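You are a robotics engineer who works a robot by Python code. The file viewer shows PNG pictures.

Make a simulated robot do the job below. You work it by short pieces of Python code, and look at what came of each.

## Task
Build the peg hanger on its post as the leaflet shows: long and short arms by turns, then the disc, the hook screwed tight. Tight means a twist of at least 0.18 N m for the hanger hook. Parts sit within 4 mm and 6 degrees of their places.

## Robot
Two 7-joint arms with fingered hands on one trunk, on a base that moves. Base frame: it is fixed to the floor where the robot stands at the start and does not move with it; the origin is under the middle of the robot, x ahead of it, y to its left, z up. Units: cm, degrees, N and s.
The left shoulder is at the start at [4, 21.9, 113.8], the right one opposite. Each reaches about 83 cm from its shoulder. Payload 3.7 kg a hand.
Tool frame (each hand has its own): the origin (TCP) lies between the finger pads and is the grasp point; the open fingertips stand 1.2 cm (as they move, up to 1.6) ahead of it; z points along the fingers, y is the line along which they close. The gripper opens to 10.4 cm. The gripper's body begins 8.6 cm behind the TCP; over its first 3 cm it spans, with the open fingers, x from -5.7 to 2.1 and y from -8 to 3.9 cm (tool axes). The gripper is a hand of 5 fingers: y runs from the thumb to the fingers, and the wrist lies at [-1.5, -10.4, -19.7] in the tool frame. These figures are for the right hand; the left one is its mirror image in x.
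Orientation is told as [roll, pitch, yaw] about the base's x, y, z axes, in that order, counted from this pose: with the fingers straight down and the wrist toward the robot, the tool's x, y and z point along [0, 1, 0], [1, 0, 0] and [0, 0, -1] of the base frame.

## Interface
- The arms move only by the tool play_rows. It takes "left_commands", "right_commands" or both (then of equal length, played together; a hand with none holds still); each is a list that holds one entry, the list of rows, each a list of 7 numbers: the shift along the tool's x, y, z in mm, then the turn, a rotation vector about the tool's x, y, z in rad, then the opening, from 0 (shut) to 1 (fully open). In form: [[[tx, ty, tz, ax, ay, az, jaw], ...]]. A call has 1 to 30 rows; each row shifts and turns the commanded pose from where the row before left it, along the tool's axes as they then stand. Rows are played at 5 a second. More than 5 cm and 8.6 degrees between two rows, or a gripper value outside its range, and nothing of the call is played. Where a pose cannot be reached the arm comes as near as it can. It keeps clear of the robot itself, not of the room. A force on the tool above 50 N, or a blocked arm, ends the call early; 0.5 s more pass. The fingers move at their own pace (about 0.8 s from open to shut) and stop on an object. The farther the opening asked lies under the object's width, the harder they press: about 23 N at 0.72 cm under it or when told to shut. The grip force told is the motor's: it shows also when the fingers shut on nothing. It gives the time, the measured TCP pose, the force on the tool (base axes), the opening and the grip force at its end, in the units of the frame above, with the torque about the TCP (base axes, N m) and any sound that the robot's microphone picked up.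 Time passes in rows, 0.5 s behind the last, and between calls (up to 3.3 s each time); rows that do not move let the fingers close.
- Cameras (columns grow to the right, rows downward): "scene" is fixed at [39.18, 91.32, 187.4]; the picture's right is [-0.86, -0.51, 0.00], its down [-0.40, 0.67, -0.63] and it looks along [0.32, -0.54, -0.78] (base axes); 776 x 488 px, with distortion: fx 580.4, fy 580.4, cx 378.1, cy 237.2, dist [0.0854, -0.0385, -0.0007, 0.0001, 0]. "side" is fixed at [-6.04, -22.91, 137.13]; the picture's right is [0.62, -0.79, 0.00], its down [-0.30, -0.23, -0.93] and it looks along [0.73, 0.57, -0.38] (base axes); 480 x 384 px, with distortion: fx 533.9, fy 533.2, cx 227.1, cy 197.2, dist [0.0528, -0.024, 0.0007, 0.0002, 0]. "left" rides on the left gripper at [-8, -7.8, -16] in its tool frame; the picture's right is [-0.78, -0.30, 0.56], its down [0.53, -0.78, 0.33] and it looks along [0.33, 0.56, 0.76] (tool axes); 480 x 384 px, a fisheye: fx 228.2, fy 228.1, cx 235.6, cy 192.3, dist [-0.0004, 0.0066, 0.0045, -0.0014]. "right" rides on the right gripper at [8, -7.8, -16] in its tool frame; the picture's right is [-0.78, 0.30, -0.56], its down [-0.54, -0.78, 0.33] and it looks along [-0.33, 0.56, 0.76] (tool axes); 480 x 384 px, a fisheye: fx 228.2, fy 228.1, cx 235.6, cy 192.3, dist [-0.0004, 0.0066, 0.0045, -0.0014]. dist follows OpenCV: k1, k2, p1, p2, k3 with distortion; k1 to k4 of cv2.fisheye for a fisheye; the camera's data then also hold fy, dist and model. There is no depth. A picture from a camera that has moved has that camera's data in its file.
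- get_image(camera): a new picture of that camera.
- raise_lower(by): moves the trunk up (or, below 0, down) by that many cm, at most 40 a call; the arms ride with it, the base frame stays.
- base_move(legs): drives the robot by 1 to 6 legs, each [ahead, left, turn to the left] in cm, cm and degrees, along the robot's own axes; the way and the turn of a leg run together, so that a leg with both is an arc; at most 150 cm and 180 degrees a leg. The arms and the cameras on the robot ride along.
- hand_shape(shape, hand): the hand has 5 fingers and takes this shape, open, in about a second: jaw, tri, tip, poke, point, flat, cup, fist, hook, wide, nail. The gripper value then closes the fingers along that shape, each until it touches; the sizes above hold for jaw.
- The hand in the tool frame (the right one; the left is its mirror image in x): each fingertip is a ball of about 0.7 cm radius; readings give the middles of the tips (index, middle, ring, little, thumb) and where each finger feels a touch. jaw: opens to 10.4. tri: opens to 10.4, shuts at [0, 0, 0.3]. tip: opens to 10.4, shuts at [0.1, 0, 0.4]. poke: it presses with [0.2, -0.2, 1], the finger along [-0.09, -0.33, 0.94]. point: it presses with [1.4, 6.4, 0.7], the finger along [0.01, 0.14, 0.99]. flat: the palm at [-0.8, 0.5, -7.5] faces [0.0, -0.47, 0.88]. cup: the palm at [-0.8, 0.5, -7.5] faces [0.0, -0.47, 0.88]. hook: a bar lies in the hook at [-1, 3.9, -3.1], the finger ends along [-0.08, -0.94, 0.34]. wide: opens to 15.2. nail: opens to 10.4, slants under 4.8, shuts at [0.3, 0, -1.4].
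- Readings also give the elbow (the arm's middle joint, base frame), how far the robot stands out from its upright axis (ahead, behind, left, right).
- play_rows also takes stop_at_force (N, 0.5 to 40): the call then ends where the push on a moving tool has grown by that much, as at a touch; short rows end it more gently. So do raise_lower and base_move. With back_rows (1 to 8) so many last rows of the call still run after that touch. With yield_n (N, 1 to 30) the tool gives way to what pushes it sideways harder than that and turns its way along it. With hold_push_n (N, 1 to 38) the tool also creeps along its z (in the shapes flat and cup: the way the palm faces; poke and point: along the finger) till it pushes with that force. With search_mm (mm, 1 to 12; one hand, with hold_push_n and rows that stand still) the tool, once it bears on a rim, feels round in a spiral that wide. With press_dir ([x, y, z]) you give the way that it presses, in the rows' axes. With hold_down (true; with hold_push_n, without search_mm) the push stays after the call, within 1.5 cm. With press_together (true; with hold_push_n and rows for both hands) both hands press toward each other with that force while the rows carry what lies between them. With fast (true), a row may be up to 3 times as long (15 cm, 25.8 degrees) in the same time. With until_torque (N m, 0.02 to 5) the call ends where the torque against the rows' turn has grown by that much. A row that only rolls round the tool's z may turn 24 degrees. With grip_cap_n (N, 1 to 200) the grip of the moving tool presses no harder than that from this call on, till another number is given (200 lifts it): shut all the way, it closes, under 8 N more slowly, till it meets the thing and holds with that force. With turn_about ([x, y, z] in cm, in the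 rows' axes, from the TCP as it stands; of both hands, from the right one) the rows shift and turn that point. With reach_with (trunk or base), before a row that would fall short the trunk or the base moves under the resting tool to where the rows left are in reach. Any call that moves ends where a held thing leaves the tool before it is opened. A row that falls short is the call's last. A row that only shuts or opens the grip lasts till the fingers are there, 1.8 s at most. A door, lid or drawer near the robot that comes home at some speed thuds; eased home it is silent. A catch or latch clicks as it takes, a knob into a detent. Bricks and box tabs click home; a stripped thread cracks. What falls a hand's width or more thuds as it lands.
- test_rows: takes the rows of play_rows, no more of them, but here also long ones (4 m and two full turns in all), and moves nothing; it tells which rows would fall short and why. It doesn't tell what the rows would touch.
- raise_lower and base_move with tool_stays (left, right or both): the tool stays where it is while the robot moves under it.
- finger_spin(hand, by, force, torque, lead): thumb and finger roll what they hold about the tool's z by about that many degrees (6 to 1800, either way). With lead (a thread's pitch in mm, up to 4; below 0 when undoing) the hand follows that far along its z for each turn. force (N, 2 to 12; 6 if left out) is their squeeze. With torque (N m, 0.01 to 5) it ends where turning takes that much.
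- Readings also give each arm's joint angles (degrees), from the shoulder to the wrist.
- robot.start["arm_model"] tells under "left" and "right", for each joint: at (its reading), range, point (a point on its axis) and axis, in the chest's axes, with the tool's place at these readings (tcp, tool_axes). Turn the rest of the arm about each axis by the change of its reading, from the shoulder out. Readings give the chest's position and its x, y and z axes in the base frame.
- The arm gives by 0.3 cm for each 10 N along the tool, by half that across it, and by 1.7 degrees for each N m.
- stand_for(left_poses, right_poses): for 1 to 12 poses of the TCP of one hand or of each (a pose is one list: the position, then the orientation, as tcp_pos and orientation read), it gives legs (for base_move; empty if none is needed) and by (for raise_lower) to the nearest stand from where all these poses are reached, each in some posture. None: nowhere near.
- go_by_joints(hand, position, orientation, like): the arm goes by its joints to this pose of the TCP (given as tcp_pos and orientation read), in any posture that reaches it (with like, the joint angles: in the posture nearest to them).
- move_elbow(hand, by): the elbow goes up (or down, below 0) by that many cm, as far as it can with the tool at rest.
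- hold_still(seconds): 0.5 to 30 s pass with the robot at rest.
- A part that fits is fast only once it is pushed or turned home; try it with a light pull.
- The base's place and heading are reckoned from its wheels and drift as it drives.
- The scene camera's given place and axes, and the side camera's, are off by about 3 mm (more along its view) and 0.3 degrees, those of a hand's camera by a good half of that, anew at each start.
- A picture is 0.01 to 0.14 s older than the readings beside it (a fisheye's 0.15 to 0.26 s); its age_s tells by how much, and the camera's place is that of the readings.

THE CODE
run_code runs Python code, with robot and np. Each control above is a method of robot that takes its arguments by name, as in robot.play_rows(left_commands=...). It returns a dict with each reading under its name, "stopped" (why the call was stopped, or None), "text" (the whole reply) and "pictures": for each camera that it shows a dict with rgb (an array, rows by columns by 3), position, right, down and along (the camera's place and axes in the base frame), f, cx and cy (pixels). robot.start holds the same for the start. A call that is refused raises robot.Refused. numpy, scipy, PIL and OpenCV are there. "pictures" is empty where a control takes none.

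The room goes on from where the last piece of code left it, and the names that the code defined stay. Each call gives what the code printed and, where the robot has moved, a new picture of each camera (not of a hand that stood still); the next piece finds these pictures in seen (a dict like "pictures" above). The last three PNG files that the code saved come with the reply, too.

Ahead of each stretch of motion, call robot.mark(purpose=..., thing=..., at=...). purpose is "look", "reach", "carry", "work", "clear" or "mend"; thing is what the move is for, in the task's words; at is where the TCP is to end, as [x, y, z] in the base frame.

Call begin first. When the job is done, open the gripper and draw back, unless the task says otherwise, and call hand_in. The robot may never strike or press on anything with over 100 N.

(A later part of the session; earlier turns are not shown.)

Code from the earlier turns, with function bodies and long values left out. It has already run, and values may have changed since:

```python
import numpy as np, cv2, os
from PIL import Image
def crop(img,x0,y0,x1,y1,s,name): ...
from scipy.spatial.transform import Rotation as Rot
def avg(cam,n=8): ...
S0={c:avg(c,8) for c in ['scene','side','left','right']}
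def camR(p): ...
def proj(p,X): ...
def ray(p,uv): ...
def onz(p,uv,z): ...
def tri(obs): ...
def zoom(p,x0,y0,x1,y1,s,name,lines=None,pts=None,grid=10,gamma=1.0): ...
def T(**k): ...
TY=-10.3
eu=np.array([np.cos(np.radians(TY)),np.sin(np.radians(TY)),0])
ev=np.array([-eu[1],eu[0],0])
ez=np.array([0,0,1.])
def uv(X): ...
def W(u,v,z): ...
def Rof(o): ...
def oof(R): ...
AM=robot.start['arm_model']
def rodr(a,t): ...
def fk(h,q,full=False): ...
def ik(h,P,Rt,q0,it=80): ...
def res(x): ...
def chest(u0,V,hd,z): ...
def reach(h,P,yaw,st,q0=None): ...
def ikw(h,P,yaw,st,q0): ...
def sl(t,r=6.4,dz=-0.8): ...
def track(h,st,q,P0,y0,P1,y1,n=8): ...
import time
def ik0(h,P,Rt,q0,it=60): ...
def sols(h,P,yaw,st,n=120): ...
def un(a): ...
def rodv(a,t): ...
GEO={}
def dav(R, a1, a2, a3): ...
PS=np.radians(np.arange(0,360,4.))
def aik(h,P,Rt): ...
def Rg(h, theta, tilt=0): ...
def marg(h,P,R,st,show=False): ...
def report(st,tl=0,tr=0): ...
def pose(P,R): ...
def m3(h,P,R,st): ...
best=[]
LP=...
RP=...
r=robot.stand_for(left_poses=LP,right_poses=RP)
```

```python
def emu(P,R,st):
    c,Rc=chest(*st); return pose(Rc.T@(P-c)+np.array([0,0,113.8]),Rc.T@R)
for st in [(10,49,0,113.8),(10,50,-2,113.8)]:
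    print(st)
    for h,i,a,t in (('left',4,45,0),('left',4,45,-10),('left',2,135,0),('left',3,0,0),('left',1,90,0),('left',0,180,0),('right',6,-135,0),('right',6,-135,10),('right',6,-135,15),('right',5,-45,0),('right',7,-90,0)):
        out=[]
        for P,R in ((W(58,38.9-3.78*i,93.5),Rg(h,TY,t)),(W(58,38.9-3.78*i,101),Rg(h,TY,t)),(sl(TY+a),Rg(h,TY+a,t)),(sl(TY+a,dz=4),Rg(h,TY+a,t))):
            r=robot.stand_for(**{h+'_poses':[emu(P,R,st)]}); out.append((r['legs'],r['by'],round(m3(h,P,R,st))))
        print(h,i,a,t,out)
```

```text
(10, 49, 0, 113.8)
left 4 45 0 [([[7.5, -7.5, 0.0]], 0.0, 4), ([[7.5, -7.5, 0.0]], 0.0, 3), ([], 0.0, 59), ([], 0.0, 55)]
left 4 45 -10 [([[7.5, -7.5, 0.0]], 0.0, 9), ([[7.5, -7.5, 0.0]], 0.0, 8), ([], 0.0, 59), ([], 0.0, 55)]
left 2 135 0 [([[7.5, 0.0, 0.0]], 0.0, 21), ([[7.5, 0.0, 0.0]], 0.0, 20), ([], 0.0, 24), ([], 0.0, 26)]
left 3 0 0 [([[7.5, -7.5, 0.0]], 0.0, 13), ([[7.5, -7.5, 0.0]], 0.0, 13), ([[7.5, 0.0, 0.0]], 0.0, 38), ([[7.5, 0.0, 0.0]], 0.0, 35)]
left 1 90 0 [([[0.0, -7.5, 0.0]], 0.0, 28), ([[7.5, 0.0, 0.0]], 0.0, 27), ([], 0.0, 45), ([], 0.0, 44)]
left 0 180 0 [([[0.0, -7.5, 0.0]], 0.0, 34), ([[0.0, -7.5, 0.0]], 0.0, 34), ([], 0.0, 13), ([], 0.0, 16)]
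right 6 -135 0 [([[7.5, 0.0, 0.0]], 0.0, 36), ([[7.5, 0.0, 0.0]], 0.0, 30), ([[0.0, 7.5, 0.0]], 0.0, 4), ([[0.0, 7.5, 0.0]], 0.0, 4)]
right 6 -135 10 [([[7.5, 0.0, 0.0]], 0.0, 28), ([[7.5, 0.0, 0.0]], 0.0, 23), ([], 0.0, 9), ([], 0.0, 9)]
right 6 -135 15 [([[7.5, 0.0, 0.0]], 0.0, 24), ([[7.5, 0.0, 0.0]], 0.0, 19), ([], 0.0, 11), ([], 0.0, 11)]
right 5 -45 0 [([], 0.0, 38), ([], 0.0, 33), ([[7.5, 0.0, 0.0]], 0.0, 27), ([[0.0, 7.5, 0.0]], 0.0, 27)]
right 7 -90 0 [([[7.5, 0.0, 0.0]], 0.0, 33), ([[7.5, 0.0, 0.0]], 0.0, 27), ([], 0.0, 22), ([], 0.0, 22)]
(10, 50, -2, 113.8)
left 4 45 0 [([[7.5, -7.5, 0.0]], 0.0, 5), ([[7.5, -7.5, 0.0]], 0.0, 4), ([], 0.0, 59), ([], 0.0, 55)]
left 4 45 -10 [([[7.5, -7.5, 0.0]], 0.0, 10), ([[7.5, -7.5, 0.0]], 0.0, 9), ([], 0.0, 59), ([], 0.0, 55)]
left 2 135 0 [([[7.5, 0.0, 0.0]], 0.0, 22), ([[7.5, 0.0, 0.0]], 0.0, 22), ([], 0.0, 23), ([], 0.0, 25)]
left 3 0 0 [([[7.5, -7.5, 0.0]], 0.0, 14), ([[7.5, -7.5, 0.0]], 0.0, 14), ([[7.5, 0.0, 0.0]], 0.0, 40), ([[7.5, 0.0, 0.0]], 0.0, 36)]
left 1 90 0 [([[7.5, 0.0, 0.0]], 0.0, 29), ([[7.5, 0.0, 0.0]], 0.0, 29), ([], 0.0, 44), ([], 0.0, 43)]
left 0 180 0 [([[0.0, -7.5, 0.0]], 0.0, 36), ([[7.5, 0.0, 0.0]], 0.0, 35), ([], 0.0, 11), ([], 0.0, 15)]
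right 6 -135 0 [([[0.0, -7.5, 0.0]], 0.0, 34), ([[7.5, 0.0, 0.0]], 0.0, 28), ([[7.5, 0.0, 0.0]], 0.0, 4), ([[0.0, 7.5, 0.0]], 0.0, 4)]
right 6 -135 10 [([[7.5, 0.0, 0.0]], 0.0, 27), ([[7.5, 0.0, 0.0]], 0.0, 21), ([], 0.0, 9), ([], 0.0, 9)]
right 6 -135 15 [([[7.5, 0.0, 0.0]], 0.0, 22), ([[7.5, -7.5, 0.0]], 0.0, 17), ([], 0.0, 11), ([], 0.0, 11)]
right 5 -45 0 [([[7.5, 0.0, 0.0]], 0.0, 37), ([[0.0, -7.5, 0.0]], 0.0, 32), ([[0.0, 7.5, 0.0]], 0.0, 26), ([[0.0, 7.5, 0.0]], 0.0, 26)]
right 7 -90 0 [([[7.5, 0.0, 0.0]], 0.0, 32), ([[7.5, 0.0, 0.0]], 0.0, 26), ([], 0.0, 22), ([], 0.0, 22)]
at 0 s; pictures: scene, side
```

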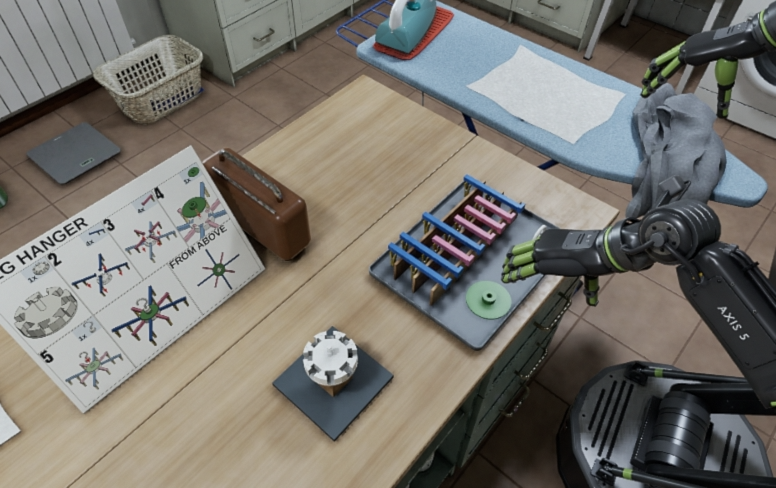

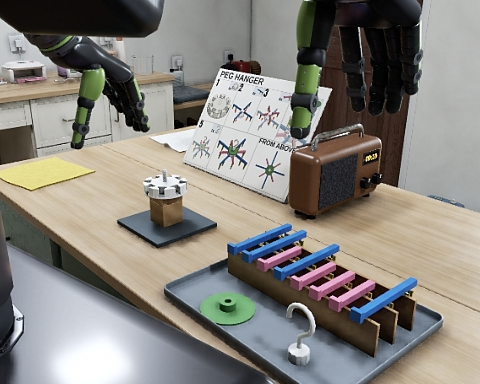

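```python
def row_between(P0,Ra,P1,Rb,j): return [float(x) for x in np.r_[Ra.T@(P1-P0)*10,Rot.from_matrix(Ra.T@Rb).as_rotvec(),j]]
s=robot.start
def test(h,poses,s):
    P,R=np.array(s[h+'_tcp_pos']),Rof(s[h+'_orientation']); rows=[]
    for P1,R1 in poses: rows.append(row_between(P,R,P1,R1,1)); P,R=P1,R1
    return robot.test_rows(**{h+'_commands':[rows]})
r=test('right',[(np.array([x,-20,95.]),Rof([0,0,0])) for x in (50,60,64,66,68,70,72,74,76)],s); print(r)
st=(10,49,0,113.8)
def E(P,R):
    p=emu(P,R,st); return np.array(p[:3]),Rof(p[3:])
for h,P,R in (('left',W(58,38.9-3.78*4,93.5),Rg('left',TY,0)),('left',W(58,38.9-3.78*4,93.5),Rg('left',TY,-10)),('left',W(58,38.9,93.5),Rg('left',TY,0)),('left',sl(TY),Rg('left',TY,0)),('right',sl(TY-135),Rg('right',TY-135,10)),('right',sl(TY-45),Rg('right',TY-45,0)),('right',W(58,12.4,93.5),Rg('right',TY,0))):
    print(h,test(h,[E(P,R)],s)['text'])
```

```text
{'stopped': None, 'text': 'every row is in reach\nright fingertips at the last pose, as now bent (base frame): [[81.7, -19.4, 94.8], [81.8, -21.1, 94.7], [81.8, -22.8, 95.1], [81.6, -24.3, 97.0], [70.0, -20.0, 94.9]]', 'every row is in reach': '', 'right fingertips at the last pose, as now bent (base frame)': [[81.7, -19.4, 94.8], [81.8, -21.1, 94.7], [81.8, -22.8, 95.1], [81.6, -24.3, 97.0], [70.0, -20.0, 94.9]], 'pictures': {}}
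left left hand would fall short: row 1 (row 1: joint 1, 2 at its end (1 is at the shoulder); short by 28.2 cm and 38.0 degrees; another posture of the arm reaches the last pose; with reach_with the robot looks for a place from which the rows are in reach)
left fingertips at the last pose, as now bent (base frame): [[47.4, -31.0, 93.2], [49.1, -31.1, 93.1], [50.8, -31.2, 93.5], [52.3, -30.9, 95.4], [47.9, -19.3, 93.3]]
left left hand would fall short: row 1 (row 1: joint 1, 2 at its end (1 is at the shoulder); short by 28.3 cm and 38.0 degrees; another posture of the arm reaches the last pose; with reach_with the robot looks for a place from which the rows are in reach)
left fingertips at the last pose, as now bent (base frame): [[47.4, -31.0, 93.1], [49.1, -31.1, 93.3], [50.7, -31.2, 94.0], [51.9, -30.9, 96.1], [48.0, -19.3, 93.3]]
left left hand would fall short: row 1 (row 1: joint 1, 2 at its end (1 is at the shoulder); short by 13.8 cm and 23.0 degrees; another posture of the arm reaches the last pose; with reach_with the robot looks for a place from which the rows are in reach)
left fingertips at the last pose, as now bent (base frame): [[47.3, -15.9, 93.2], [49.0, -16.0, 93.1], [50.7, -16.1, 93.5], [52.2, -15.8, 95.4], [47.9, -4.2, 93.3]]
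left left hand would fall short: row 1 (row 1: joint 1, 2 at its end (1 is at the shoulder); short by 1.2 cm and 3.0 degrees; another posture of the arm reaches the last pose; with reach_with the robot looks for a place from which the rows are in reach)
left fingertips at the last pose, as now bent (base frame): [[55.5, 11.5, 95.8], [57.2, 11.4, 95.7], [58.9, 11.3, 96.1], [60.4, 11.6, 98.0], [56.1, 23.2, 95.9]]
right every row is in reach
right fingertips at the last pose, as now bent (base frame): [[49.8, 9.1, 96.0], [48.7, 7.8, 95.6], [47.4, 6.6, 95.7], [46.0, 5.5, 97.3], [41.1, 16.9, 96.0]]
right every row is in reach
right fingertips at the last pose, as now bent (base frame): [[57.9, 17.2, 95.9], [59.2, 16.1, 95.8], [60.4, 14.9, 96.2], [61.3, 13.7, 98.1], [50.1, 8.6, 96.0]]
right right hand would fall short: row 1 (row 1: joint 7 at its end (1 is at the shoulder); short by 23.1 cm and 43.0 degrees; another posture of the arm reaches the last pose; with reach_with the robot looks for a place from which the rows are in reach)
right fingertips at the last pose, as now bent (base frame): [[47.3, -30.8, 93.2], [49.0, -30.7, 93.1], [50.7, -30.7, 93.5], [52.2, -30.9, 95.4], [47.9, -42.5, 93.3]]
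at 0 s; pictures: scene, side
```

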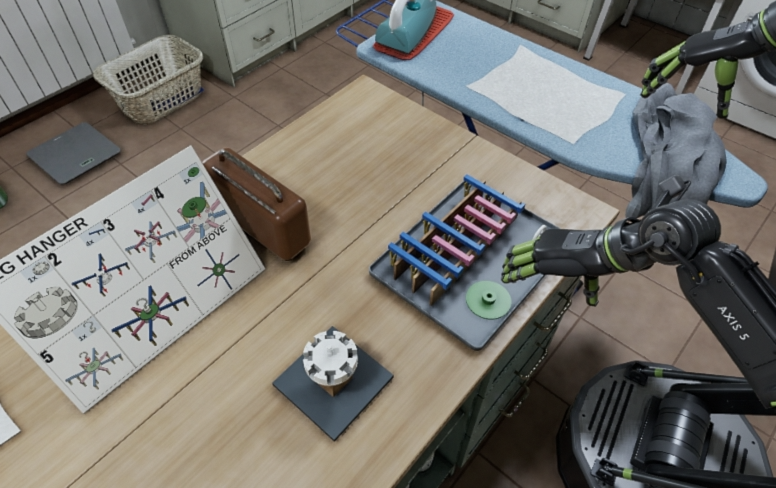

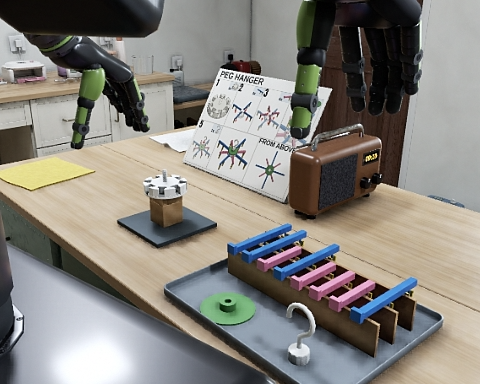

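```python
def ortho(p,C,yaw,w,h,s=100,name=None,gamma=1.0,axes=None,tick=1.0):
    # view from above of the plane z=C[2]; picture right = direction yaw, up = yaw+90
    a=np.array([np.cos(np.radians(yaw)),np.sin(np.radians(yaw)),0]); b=np.array([-a[1],a[0],0])
    if axes is not None: a,b=axes
    X,Y=np.meshgrid(np.arange(-w,w,1/s),np.arange(h,-h,-1/s)); Pw=np.array(C)+X[...,None]*a+Y[...,None]*b
    q=proj(p,Pw.reshape(-1,3)).reshape(X.shape+(2,)).astype(np.float32)
    im=cv2.remap(p['rgb'],q[...,0],q[...,1],cv2.INTER_CUBIC)
    if gamma!=1: im=(255*(im/255.)**gamma).astype(np.uint8)
    for t in np.arange(-int(w),int(w)+.01,tick):
        x=int((t+w)*s); cv2.line(im,(x,0),(x,10),(255,0,0),1); cv2.putText(im,'%g'%t,(x-6,24),0,0.45,(255,0,0),1)
    for t in np.arange(-int(h),int(h)+.01,tick):
        y=int((h-t)*s); cv2.line(im,(0,y),(10,y),(255,0,0),1); cv2.putText(im,'%g'%t,(12,y+4),0,0.45,(255,0,0),1)
    if name: Image.fromarray(im).save(name)
    return im
C=onz(S0['scene'],[(329.6,354.0)],96.9)[0]; print(C)
ortho(S0['scene'],C,TY,5.5,5.5,100,'a.png',gamma=1.5)
C=onz(S0['scene'],[(447.3,280.7)],93.9)[0]; print(C)
ortho(S0['scene'],C+7*eu-5*ev,TY,9,7,70,'b.png')
C=onz(S0['left'],[(303,156)],93.9)[0]; print(C)
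ortho(S0['left'],C+7*eu-5*ev,TY,9,7,70,'c.png')
```

```text
[70.73951002 54.47379542 96.9       ]
[60.80147988 28.31959815 93.9       ]
[60.63303442 28.288084   93.9       ]
at 0 s; pictures: a.png, b.png, c.png
```

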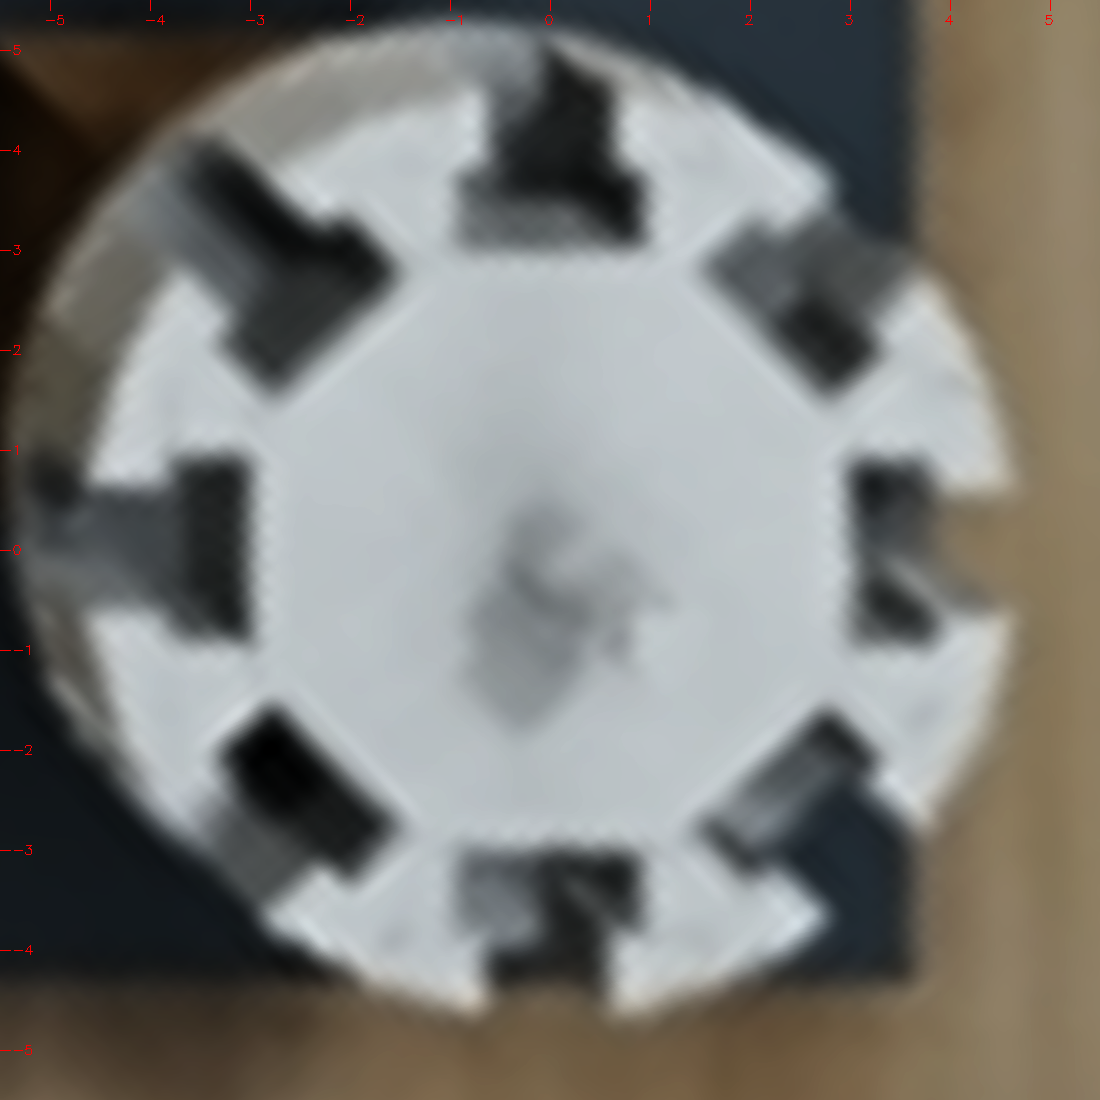

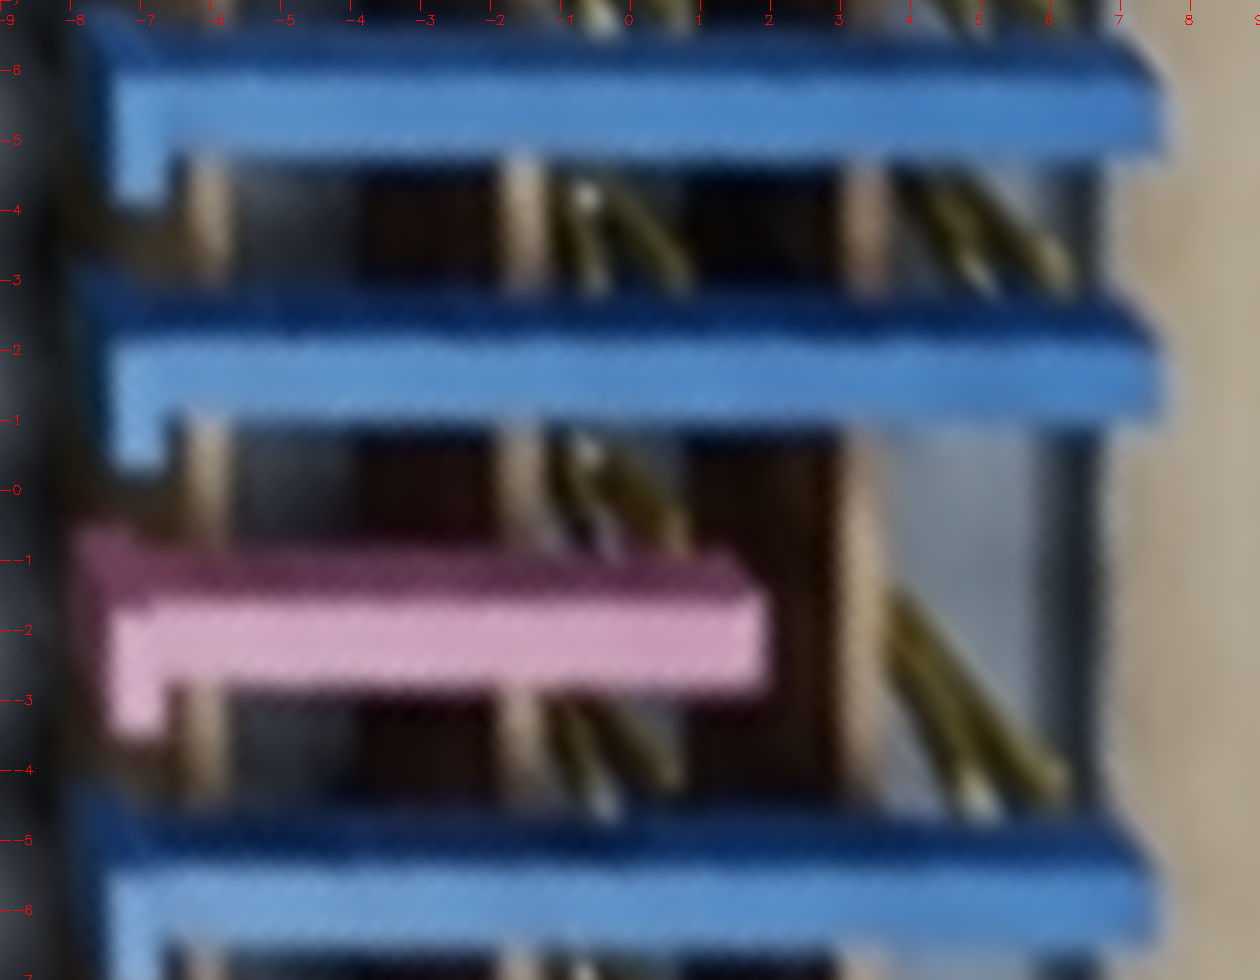

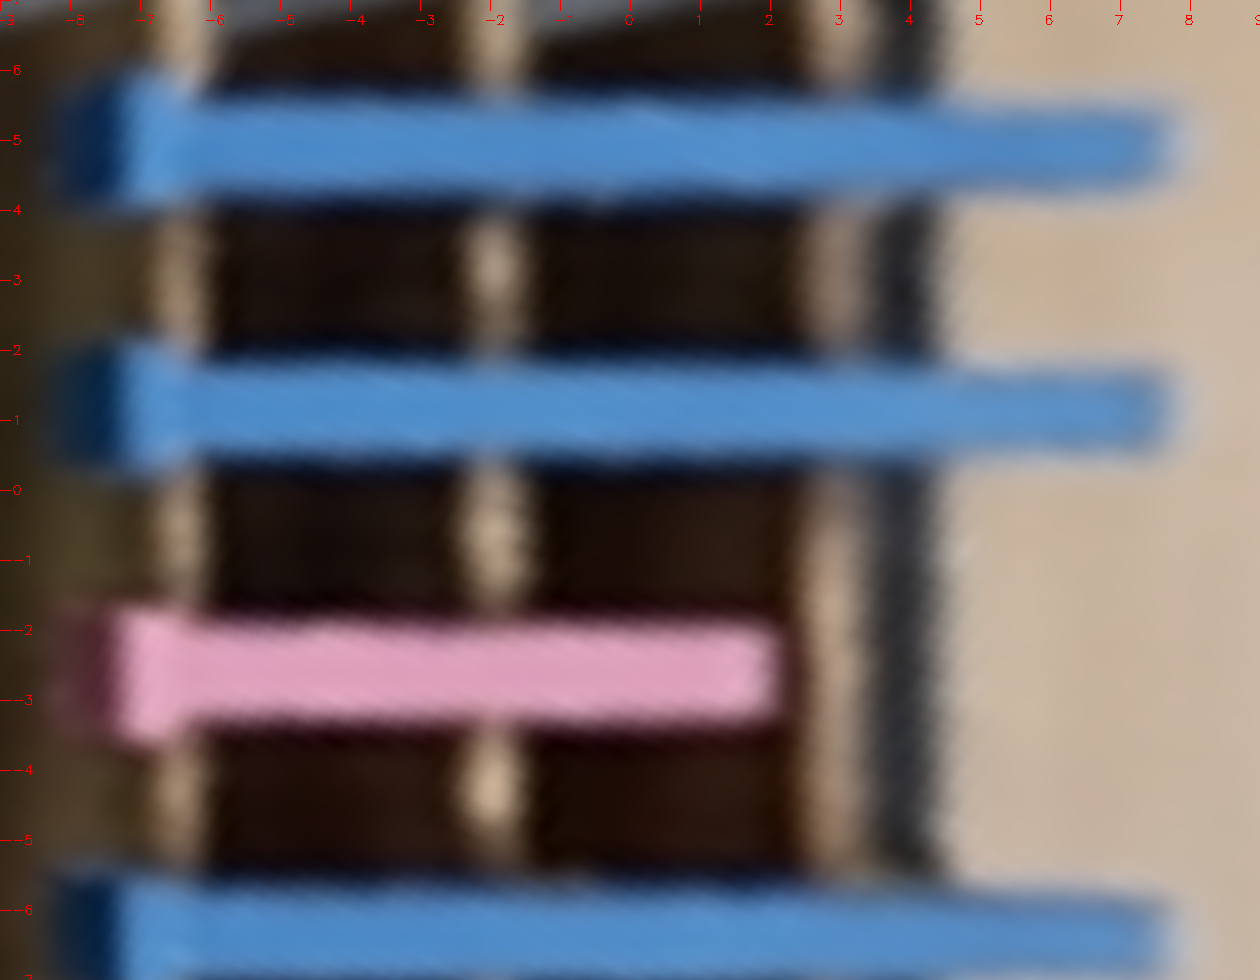

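```python
from scipy.ndimage import map_coordinates, gaussian_filter
def rv(v): return Rot.from_rotvec(np.radians(v)).as_matrix()
def Rz(a): return rv([0,0,a])
def boxedges(lo,hi):
    E=[]
    for ax in range(3):
        o=[i for i in range(3) if i!=ax]
        for a in (lo,hi):
            for b in (lo,hi):
                p=np.zeros(3);p[o[0]]=a[o[0]];p[o[1]]=b[o[1]];q=p.copy();p[ax]=lo[ax];q[ax]=hi[ax];E.append((p,q))
    return E
def armgeo(d,L):
    hl,hw,hh,hb,bw,bh=d
    B=[(np.array([0,-hw/2,hb]),np.array([hl,hw/2,hh])),(np.array([hl,-bw/2,0]),np.array([L,bw/2,bh]))]
    E=boxedges(*B[0])+boxedges(*B[1])
    E=[e for i,e in enumerate(E) if i not in (6,16,17,18,19,20,21,22,23) or i in (18,19,22,23,21)]
    return np.array(E),[(np.eye(3),lo,hi) for lo,hi in B]
def hubgeo(d):
    r0,r1,r2,pw,nw,dep,rc=d; E=[];B=[]
    for k in range(8):
        R=Rz(45*k); c=np.array([rc*np.cos(np.pi/8),rc*np.sin(np.pi/8),0])
        e=[([r0,-pw,0],[r0,pw,0])]
        for s in (1,-1):
            e+=[([r0,s*pw,0],[r1,s*pw,0]),([r1,s*nw,0],[r2,s*nw,0]),([r2,s*nw,0],c*[1,s,1]),([r1,s*pw,0],[r1,s*nw,0]),([r2,s*nw,0],[r2,s*nw,-dep])]
            B+=[(R,np.array([r1,min(s*nw,s*1.6),-dep]),np.array([r2-0.3,max(s*nw,s*1.6),0])),(R,np.array([r0,min(s*pw,s*1.3),-dep]),np.array([r1,max(s*pw,s*1.3),0]))]
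        B.append((R,np.array([0,-1.25,-dep]),np.array([r0,1.25,0])))
        E+=[(R@np.array(a,float),R@np.array(b,float)) for a,b in e]
    return np.array(E),B
def occl(C,X,boxes,eps=0.04):
    hid=np.zeros(len(X),bool)
    for R,t,lo,hi in boxes:
        c=(C-t)@R; d=(X-t)@R-c
        with np.errstate(divide='ignore',invalid='ignore'):
            t1=(lo+eps-c)/d; t2=(hi-eps-c)/d
        tn=np.minimum(t1,t2).max(1); tf=np.maximum(t1,t2).min(1)
        hid|=(tn<tf)&(tn<1)&(tf>0)
    return hid
def camcorr(p,c,D=None):
    # c: shift (cm) and turn (deg) in the camera's own axes; D: odometry fix (dx,dy,dyaw) about DC
    R=camR(p); q=dict(p); pos=p['position']+R.T@np.array(c[:3]); R=rv(c[3:]).T@R
    if D is not None: Rd=Rz(D[2]); pos=Rd@(pos-DC)+DC+np.array([D[0],D[1],0]); R=R@Rd.T
    q['position']=pos; q['right'],q['down'],q['along']=R; return q
DC=np.array([65,40,0.])
def findedge(p,q,n,rad,sig=0.5):
    if '_f' not in p: p['_f']=[gaussian_filter(p['rgb'][...,k].astype(np.float32),sig) for k in range(3)]
    s=np.arange(-rad-0.5,rad+0.51,0.125); t=np.c_[-n[:,1],n[:,0]]
    prof=0
    for o in (-0.6,0,0.6):
        U=q[:,None,:]+s[None,:,None]*n[:,None,:]+o*t[:,None,:]
        if '_s' not in p:
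            from scipy.ndimage import spline_filter; p['_s']=[spline_filter(f,3) for f in p['_f']]
        prof=prof+np.stack([map_coordinates(f,[U[...,1],U[...,0]],order=3,prefilter=False,mode='nearest') for f in p['_s']],2)/3
    g=np.linalg.norm(prof[:,8:]-prof[:,:-8],axis=2); s=s[4:-4]
    pk=np.zeros_like(g,bool); pk[:,1:-1]=(g[:,1:-1]>=g[:,:-2])&(g[:,1:-1]>g[:,2:])
    sc=np.where(pk,g*np.exp(-0.5*(s/(0.8*rad))**2),0); i=sc.argmax(1); a=np.arange(len(q)); ok=sc[a,i]>0; i=np.clip(i,1,len(s)-2)
    den=g[a,i-1]-2*g[a,i]+g[a,i+1]; off=np.where(den<0,0.5*(g[a,i-1]-g[a,i+1])/np.minimum(den,-1e-6),0)
    return s[i]+0.125*np.clip(off,-1,1),np.where(ok,g[a,i],0)
class Fit:
    # par: dict name->array ; sig: dict name->prior sigma ; views: list of (pic, camfn(par), [objfn(par)->(edges,boxes)], maskfn)
    def __init__(s,par,sig,views,mean=None): s.par={k:np.array(v,float) for k,v in par.items()}; s.sig=sig; s.views=views; s.mean={k:np.array((mean or {}).get(k,par[k]),float) for k in sig}
    def measure(s,rad,gmin=12,step=1.5):
        s.M=[]
        for pic,cf,objs,mask in s.views:
            cam=cf(s.par); G=[o(s.par) for o in objs]; E=np.concatenate([g[0] for g in G]); B=sum([g[1] for g in G],[])
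            l=np.linalg.norm(proj(cam,E[:,0])-proj(cam,E[:,1]),axis=1); I=[];Tt=[]
            for i in range(len(E)):
                if l[i]<2.5 or l[i]>600: continue
                n=int(min(25,max(1,(l[i]-2.5)/step+1))); m=min(0.5,1.4/l[i]); tt=np.linspace(m,1-m,n) if n>1 else [0.5]
                I+=[i]*n; Tt+=list(tt)
            I=np.array(I);Tt=np.array(Tt)[:,None]; X=E[I,0]*(1-Tt)+E[I,1]*Tt
            q=proj(cam,X); t=un(proj(cam,X+0.01*un(E[I,1]-E[I,0]))-q); n=np.c_[-t[:,1],t[:,0]]
            H,Wd=pic['rgb'].shape[:2]
            v=~occl(cam['position'],X,B)&(q[:,0]>4)&(q[:,0]<Wd-5)&(q[:,1]>4)&(q[:,1]<H-5)
            if mask is not None: v&=mask(q,X)
            I,Tt,q,n=I[v],Tt[v],q[v],n[v]
            # drop samples with another model edge running close beside them
            if len(q):
                dq=q[:,None]-q[None]; dn=np.abs((dq*n[:,None]).sum(2)); near=(np.linalg.norm(dq,axis=2)<3.2)&(dn<2.0)&(dn>0.25)&(np.abs(n@n.T)>0.9)&(I[:,None]!=I[None])
                v=~near.any(1); I,Tt,q,n=I[v],Tt[v],q[v],n[v]
            if len(q):
                o,g=findedge(pic,q,n,rad); v=g>gmin
                s.M.append((I[v],Tt[v],(q+o[:,None]*n)[v],n[v],np.minimum(g[v]/40,1)))
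            else: s.M.append((I,Tt,q,n,np.zeros(0)))
    def resv(s,par):
        out=[]
        for (pic,cf,objs,mask),(I,Tt,q,n,w) in zip(s.views,s.M):
            if len(I)==0: out.append(np.zeros(0)); continue
            E=np.concatenate([o(par)[0] for o in objs]); X=E[I,0]*(1-Tt)+E[I,1]*Tt
            out.append(((proj(cf(par),X)-q)*n).sum(1))
        return out
    def solve(s,rads=(2.5,2,1.5,1.2),spx=0.8,it=3,verbose=True):
        keys=list(s.sig); sg=np.concatenate([np.broadcast_to(s.sig[k],s.par[k].shape) for k in keys]); mu=np.concatenate([s.mean[k] for k in keys]); fr=np.where(sg>0)[0]
        def unp(x):
            p=dict(s.par); i=0
            for k in keys: n=len(s.par[k]); p[k]=x[i:i+n]; i+=n
            return p
        for rad in rads:
            s.measure(rad); x=np.concatenate([s.par[k] for k in keys]); w0=np.concatenate([m[4] for m in s.M])
            r=np.concatenate(s.resv(unp(x))); J=np.zeros((len(r),len(fr)))
            for a,j in enumerate(fr):
                y=x.copy(); y[j]+=1e-3; J[:,a]=(np.concatenate(s.resv(unp(y)))-r)/1e-3
            dx=np.zeros(len(fr))
            for k in range(8):
                rr=r+J@dx; w=w0**2/(1+(rr/(0.3*rad))**2)/spx**2
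                A=J.T@(J*w[:,None])+np.diag(1/sg[fr]**2); dx=np.linalg.solve(A,-J.T@(w*r)-(x-mu)[fr]/sg[fr]**2)
            x[fr]+=dx; s.par=unp(x)
        sd=np.zeros(len(x)); sd[fr]=np.sqrt(np.diag(np.linalg.inv(A))); s.sd=unp(sd)
        if verbose: print('n,med|res|:',[(len(r),round(float(np.median(np.abs(r))),2) if len(r) else 0) for r in s.resv(s.par)])
        return s.par
    def show(s,i,box,sc,name,gamma=1.0):
        pic,cf,objs,mask=s.views[i]; cam=cf(s.par); G=[o(s.par) for o in objs]; E=np.concatenate([g[0] for g in G]); B=sum([g[1] for g in G],[])
        X=np.concatenate([np.linspace(a,b,max(3,int(np.linalg.norm(b-a)*12))) for a,b in E]); X=X[~occl(cam['position'],X,B)]
        im=zoom(pic,*box,sc,None,gamma=gamma)
        for u in (proj(cam,X)-box[:2])*sc: cv2.circle(im,(int(u[0]),int(u[1])),1,(255,0,0),-1)
        if hasattr(s,'M'):
            for u in (s.M[i][2]-box[:2])*sc: cv2.circle(im,(int(u[0]),int(u[1])),1,(0,255,0),-1)
        if name: Image.fromarray(im).save(name)
        return im
def place(geo,R,t):
    E,B=geo; return E@R.T+t,[(R@Rb,t,lo,hi) for Rb,lo,hi in B]
from functools import lru_cache
@lru_cache(256)
def armg(d,L): return armgeo(d,L)
@lru_cache(256)
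def hubg(d): return hubgeo(d)
KIND=[0,0,1,0,1,1,1,0]
def rackarm(i):
    def f(p):
        a=p['a%d'%i]; return place(armg(tuple(p['ad']),p['L'][KIND[i]]),Rz(a[2]),np.array([a[0],a[1],p['rz'][0]]))
    return f
def hubobj(p): return place(hubg(tuple(p['hd'])),Rz(p['hub'][3]),p['hub'][:3])
par={'ad':[0.7,1.8,1.7,0,1.2,1.3],'L':[15,9.3],'rz':[92.3],'hd':[3.0,3.75,4.6,0.92,0.62,1.7,4.62],'hub':[70.72,54.5,96.9,TY]}
for i in range(8): P_=np.array([60.67,28.42,0])-0.35*eu-3.78*i*ev; par['a%d'%i]=[P_[0],P_[1],TY]
for c in S0: par[c]=np.zeros(6)
# first camera guesses from the point residuals
par['side'][3]=-0.12; par['left'][3:5]=[0.17,-0.2]; par['right'][3:5]=[0.28,0.1]
par['left'][3:5]*=[-1,1]
def camf(pic,c,D=False): return lambda p: camcorr(pic,p[c],p['D'] if D else None)
ARMS=[rackarm(i) for i in range(8)]
views=[(S0[c],camf(S0[c],c),ARMS+([hubobj] if c!='left' else []),None) for c in ('scene','side','left','right')]
F=Fit(par,{},views)
F.show(0,(380,165,540,315),7,'a.png');F.show(1,(220,215,430,335),6,'b.png');F.show(2,(270,55,440,175),7,'c.png')
```

```text
at 0 s; pictures: a.png, b.png, c.png
```

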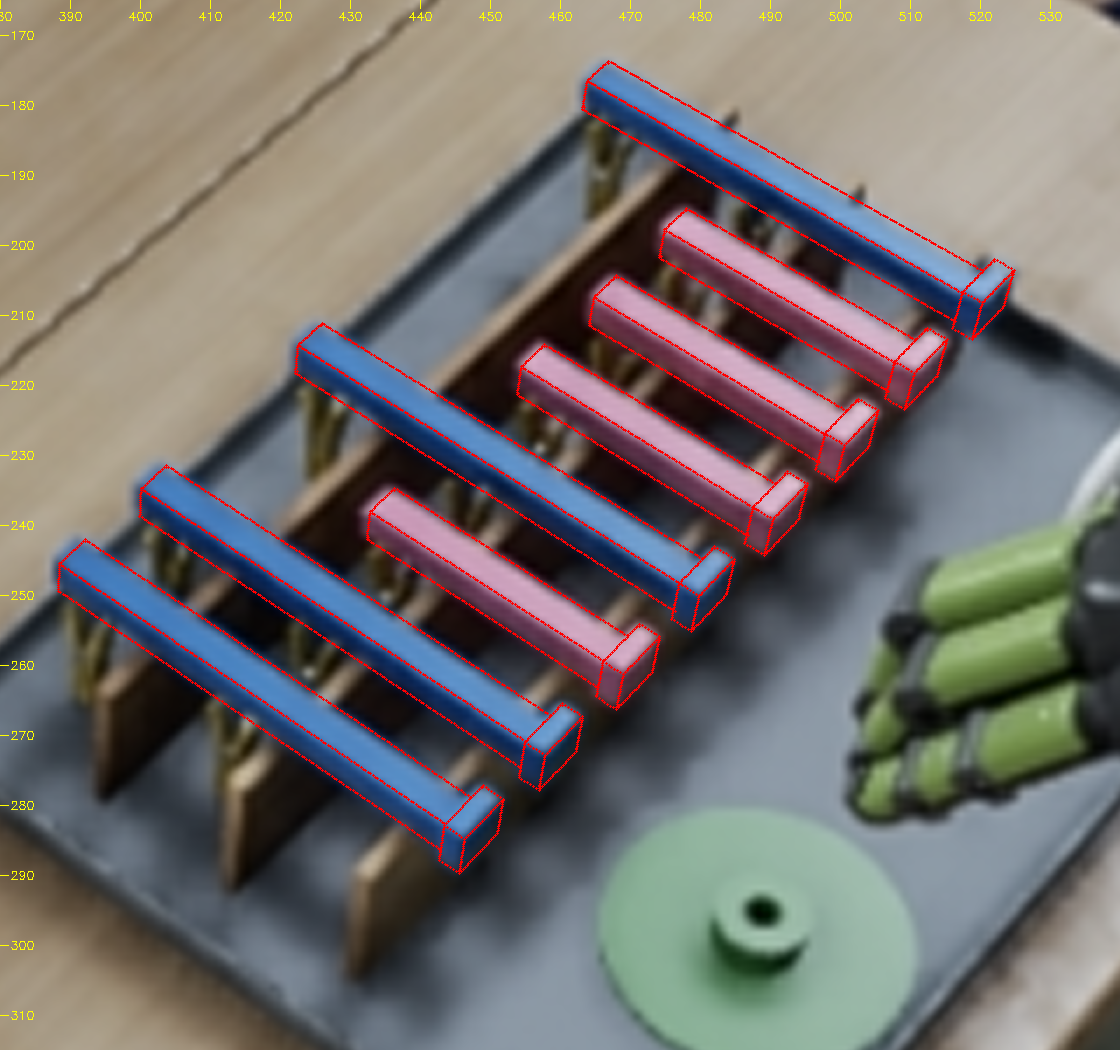

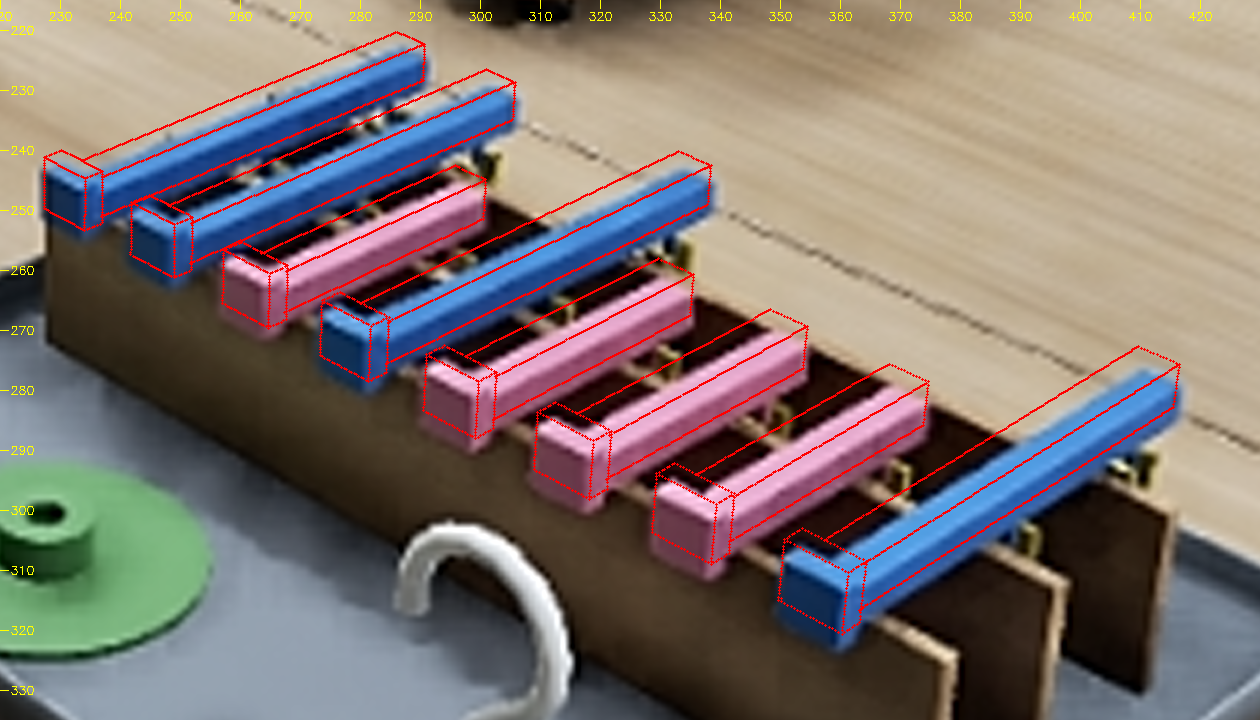

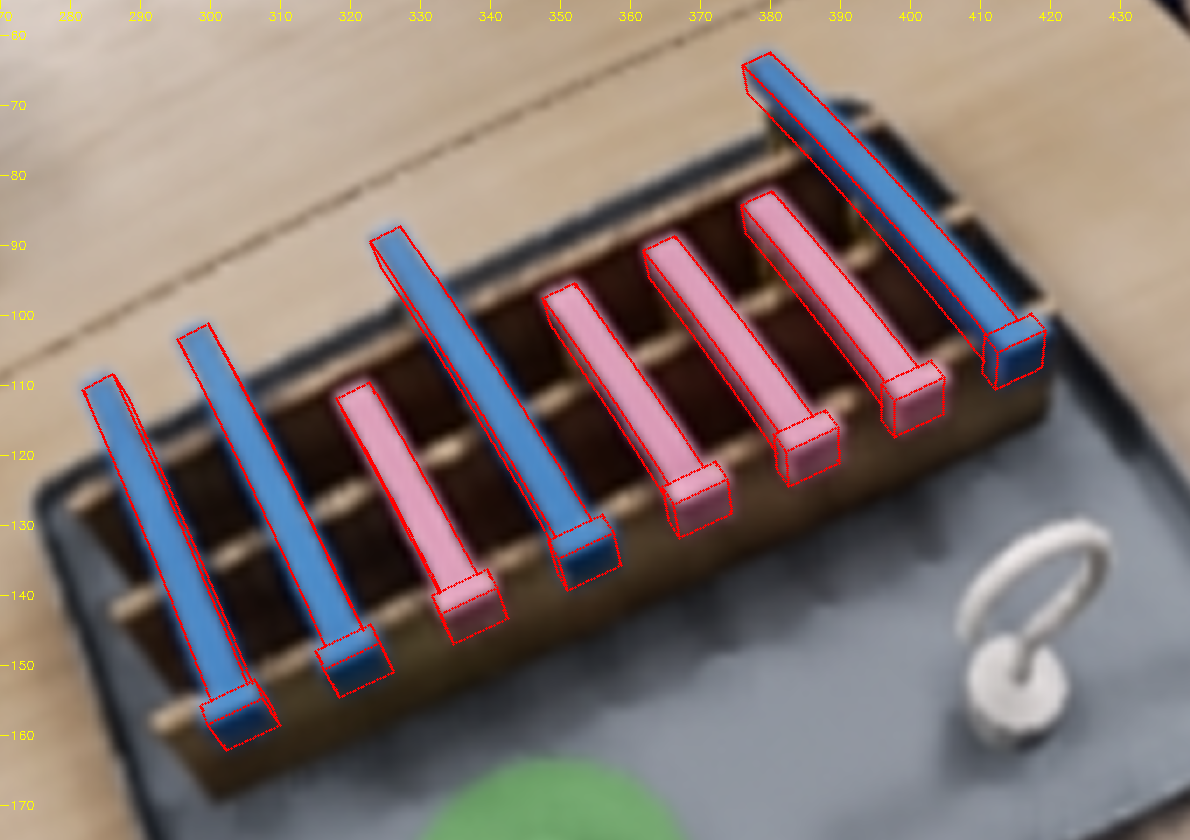

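```python
def plate(p):
    x,y,z,a,w,pw=p['plate']; lo=np.array([-w,-w,-0.8]);hi=np.array([w,w,0.]); E=[e for e in boxedges(lo,hi) if e[0][2]==0 and e[1][2]==0]
    l2=np.array([-pw,-pw,0]);h2=np.array([pw,pw,7.2]); E+=[e for e in boxedges(l2,h2) if e[0][2]!=e[1][2]]
    B=[(np.eye(3),lo,hi),(np.eye(3),l2,h2)]+[(Rz(k*22.5),np.array([-4.9,-1.2,7.0]),np.array([4.9,1.2,7.7])) for k in range(8)]
    return place((np.array(E),B),Rz(a),np.array([x,y,z]))
par['plate']=[70.7,54.5,87.45,-10.5,7.86,2.5]; par['side'][3]=0.17
lm=lambda q,X: (q[:,0]>236)|((q[:,1]>212)&(q[:,0]>212))
views=[(S0[c],camf(S0[c],c),ARMS+([hubobj] if c!='left' else [])+[plate],lm if c=='left' else None) for c in ('scene','side','left','right')]
sig={'ad':[.2]*6,'L':[.5,.5],'rz':[1],'hd':[.1,.1,.2,.1,.1,.0,.2],'hub':[1,1,1,3],'plate':[1,1,1,3,.3,.3]}
for i in range(8): sig['a%d'%i]=[.3,.3,1]
sig['scene']=sig['side']=[.3,.3,.5,.3,.3,.3]; sig['left']=sig['right']=[.17,.17,.25,.17,.17,.17]
F=Fit(par,sig,views,mean={c:np.zeros(6) for c in S0}); t=time.time(); p=F.solve((2,2,1.5,1.2,1.2)); print(time.time()-t)
for k in p: print(k,np.round(p[k],3),np.round(F.sd[k],2))
F.show(0,(265,315,405,445),8,'a.png');F.show(1,(110,160,430,335),4,'b.png');F.show(3,(20,20,220,200),6,'c.png')
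```

```text
n,med|res|: [(949, 0.08), (1048, 0.1), (465, 0.14), (449, 0.16)]
7.12153172492981
ad [ 0.816  1.764  1.653 -0.032  1.217  1.07 ] [0.03 0.03 0.03 0.04 0.01 0.02]
L [15.256  9.586] [0.07 0.05]
rz [92.546] [0.19]
hd [3.03  3.75  4.66  0.91  0.601 1.7   4.727] [0.02 0.1  0.04 0.03 0.02 0.   0.07]
hub [ 70.755  54.505  97.019 -10.524] [0.13 0.14 0.19 0.3 ]
a0 [ 60.345  28.515 -10.586] [0.1  0.09 0.23]
a1 [ 59.63   24.792 -10.55 ] [0.1  0.09 0.21]
a2 [ 58.935  21.07  -10.434] [0.1  0.09 0.33]
a3 [ 58.231  17.344 -10.588] [0.1  0.09 0.23]
a4 [ 57.526  13.62  -10.522] [0.09 0.09 0.31]
a5 [ 56.827   9.9   -10.533] [0.09 0.09 0.29]
a6 [ 56.136   6.176 -10.529] [0.1  0.09 0.29]
a7 [ 55.442   2.437 -10.53 ] [0.1  0.1  0.18]
scene [-0.125 -0.122 -0.263 -0.022  0.068  0.036] [0.24 0.23 0.32 0.1  0.11 0.11]
side [-0.089 -0.252  0.18   0.024  0.115 -0.189] [0.18 0.19 0.24 0.09 0.11 0.09]
left [-0.018 -0.025  0.373 -0.025 -0.032 -0.024] [0.12 0.12 0.14 0.12 0.12 0.11]
right [ 0.12   0.085  0.161  0.001  0.028 -0.19 ] [0.12 0.12 0.16 0.12 0.11 0.09]
plate [ 70.761  54.487  87.632 -10.616   7.903   2.531] [0.13 0.15 0.21 0.21 0.03 0.03]
at 0 s; pictures: a.png, b.png, c.png
```

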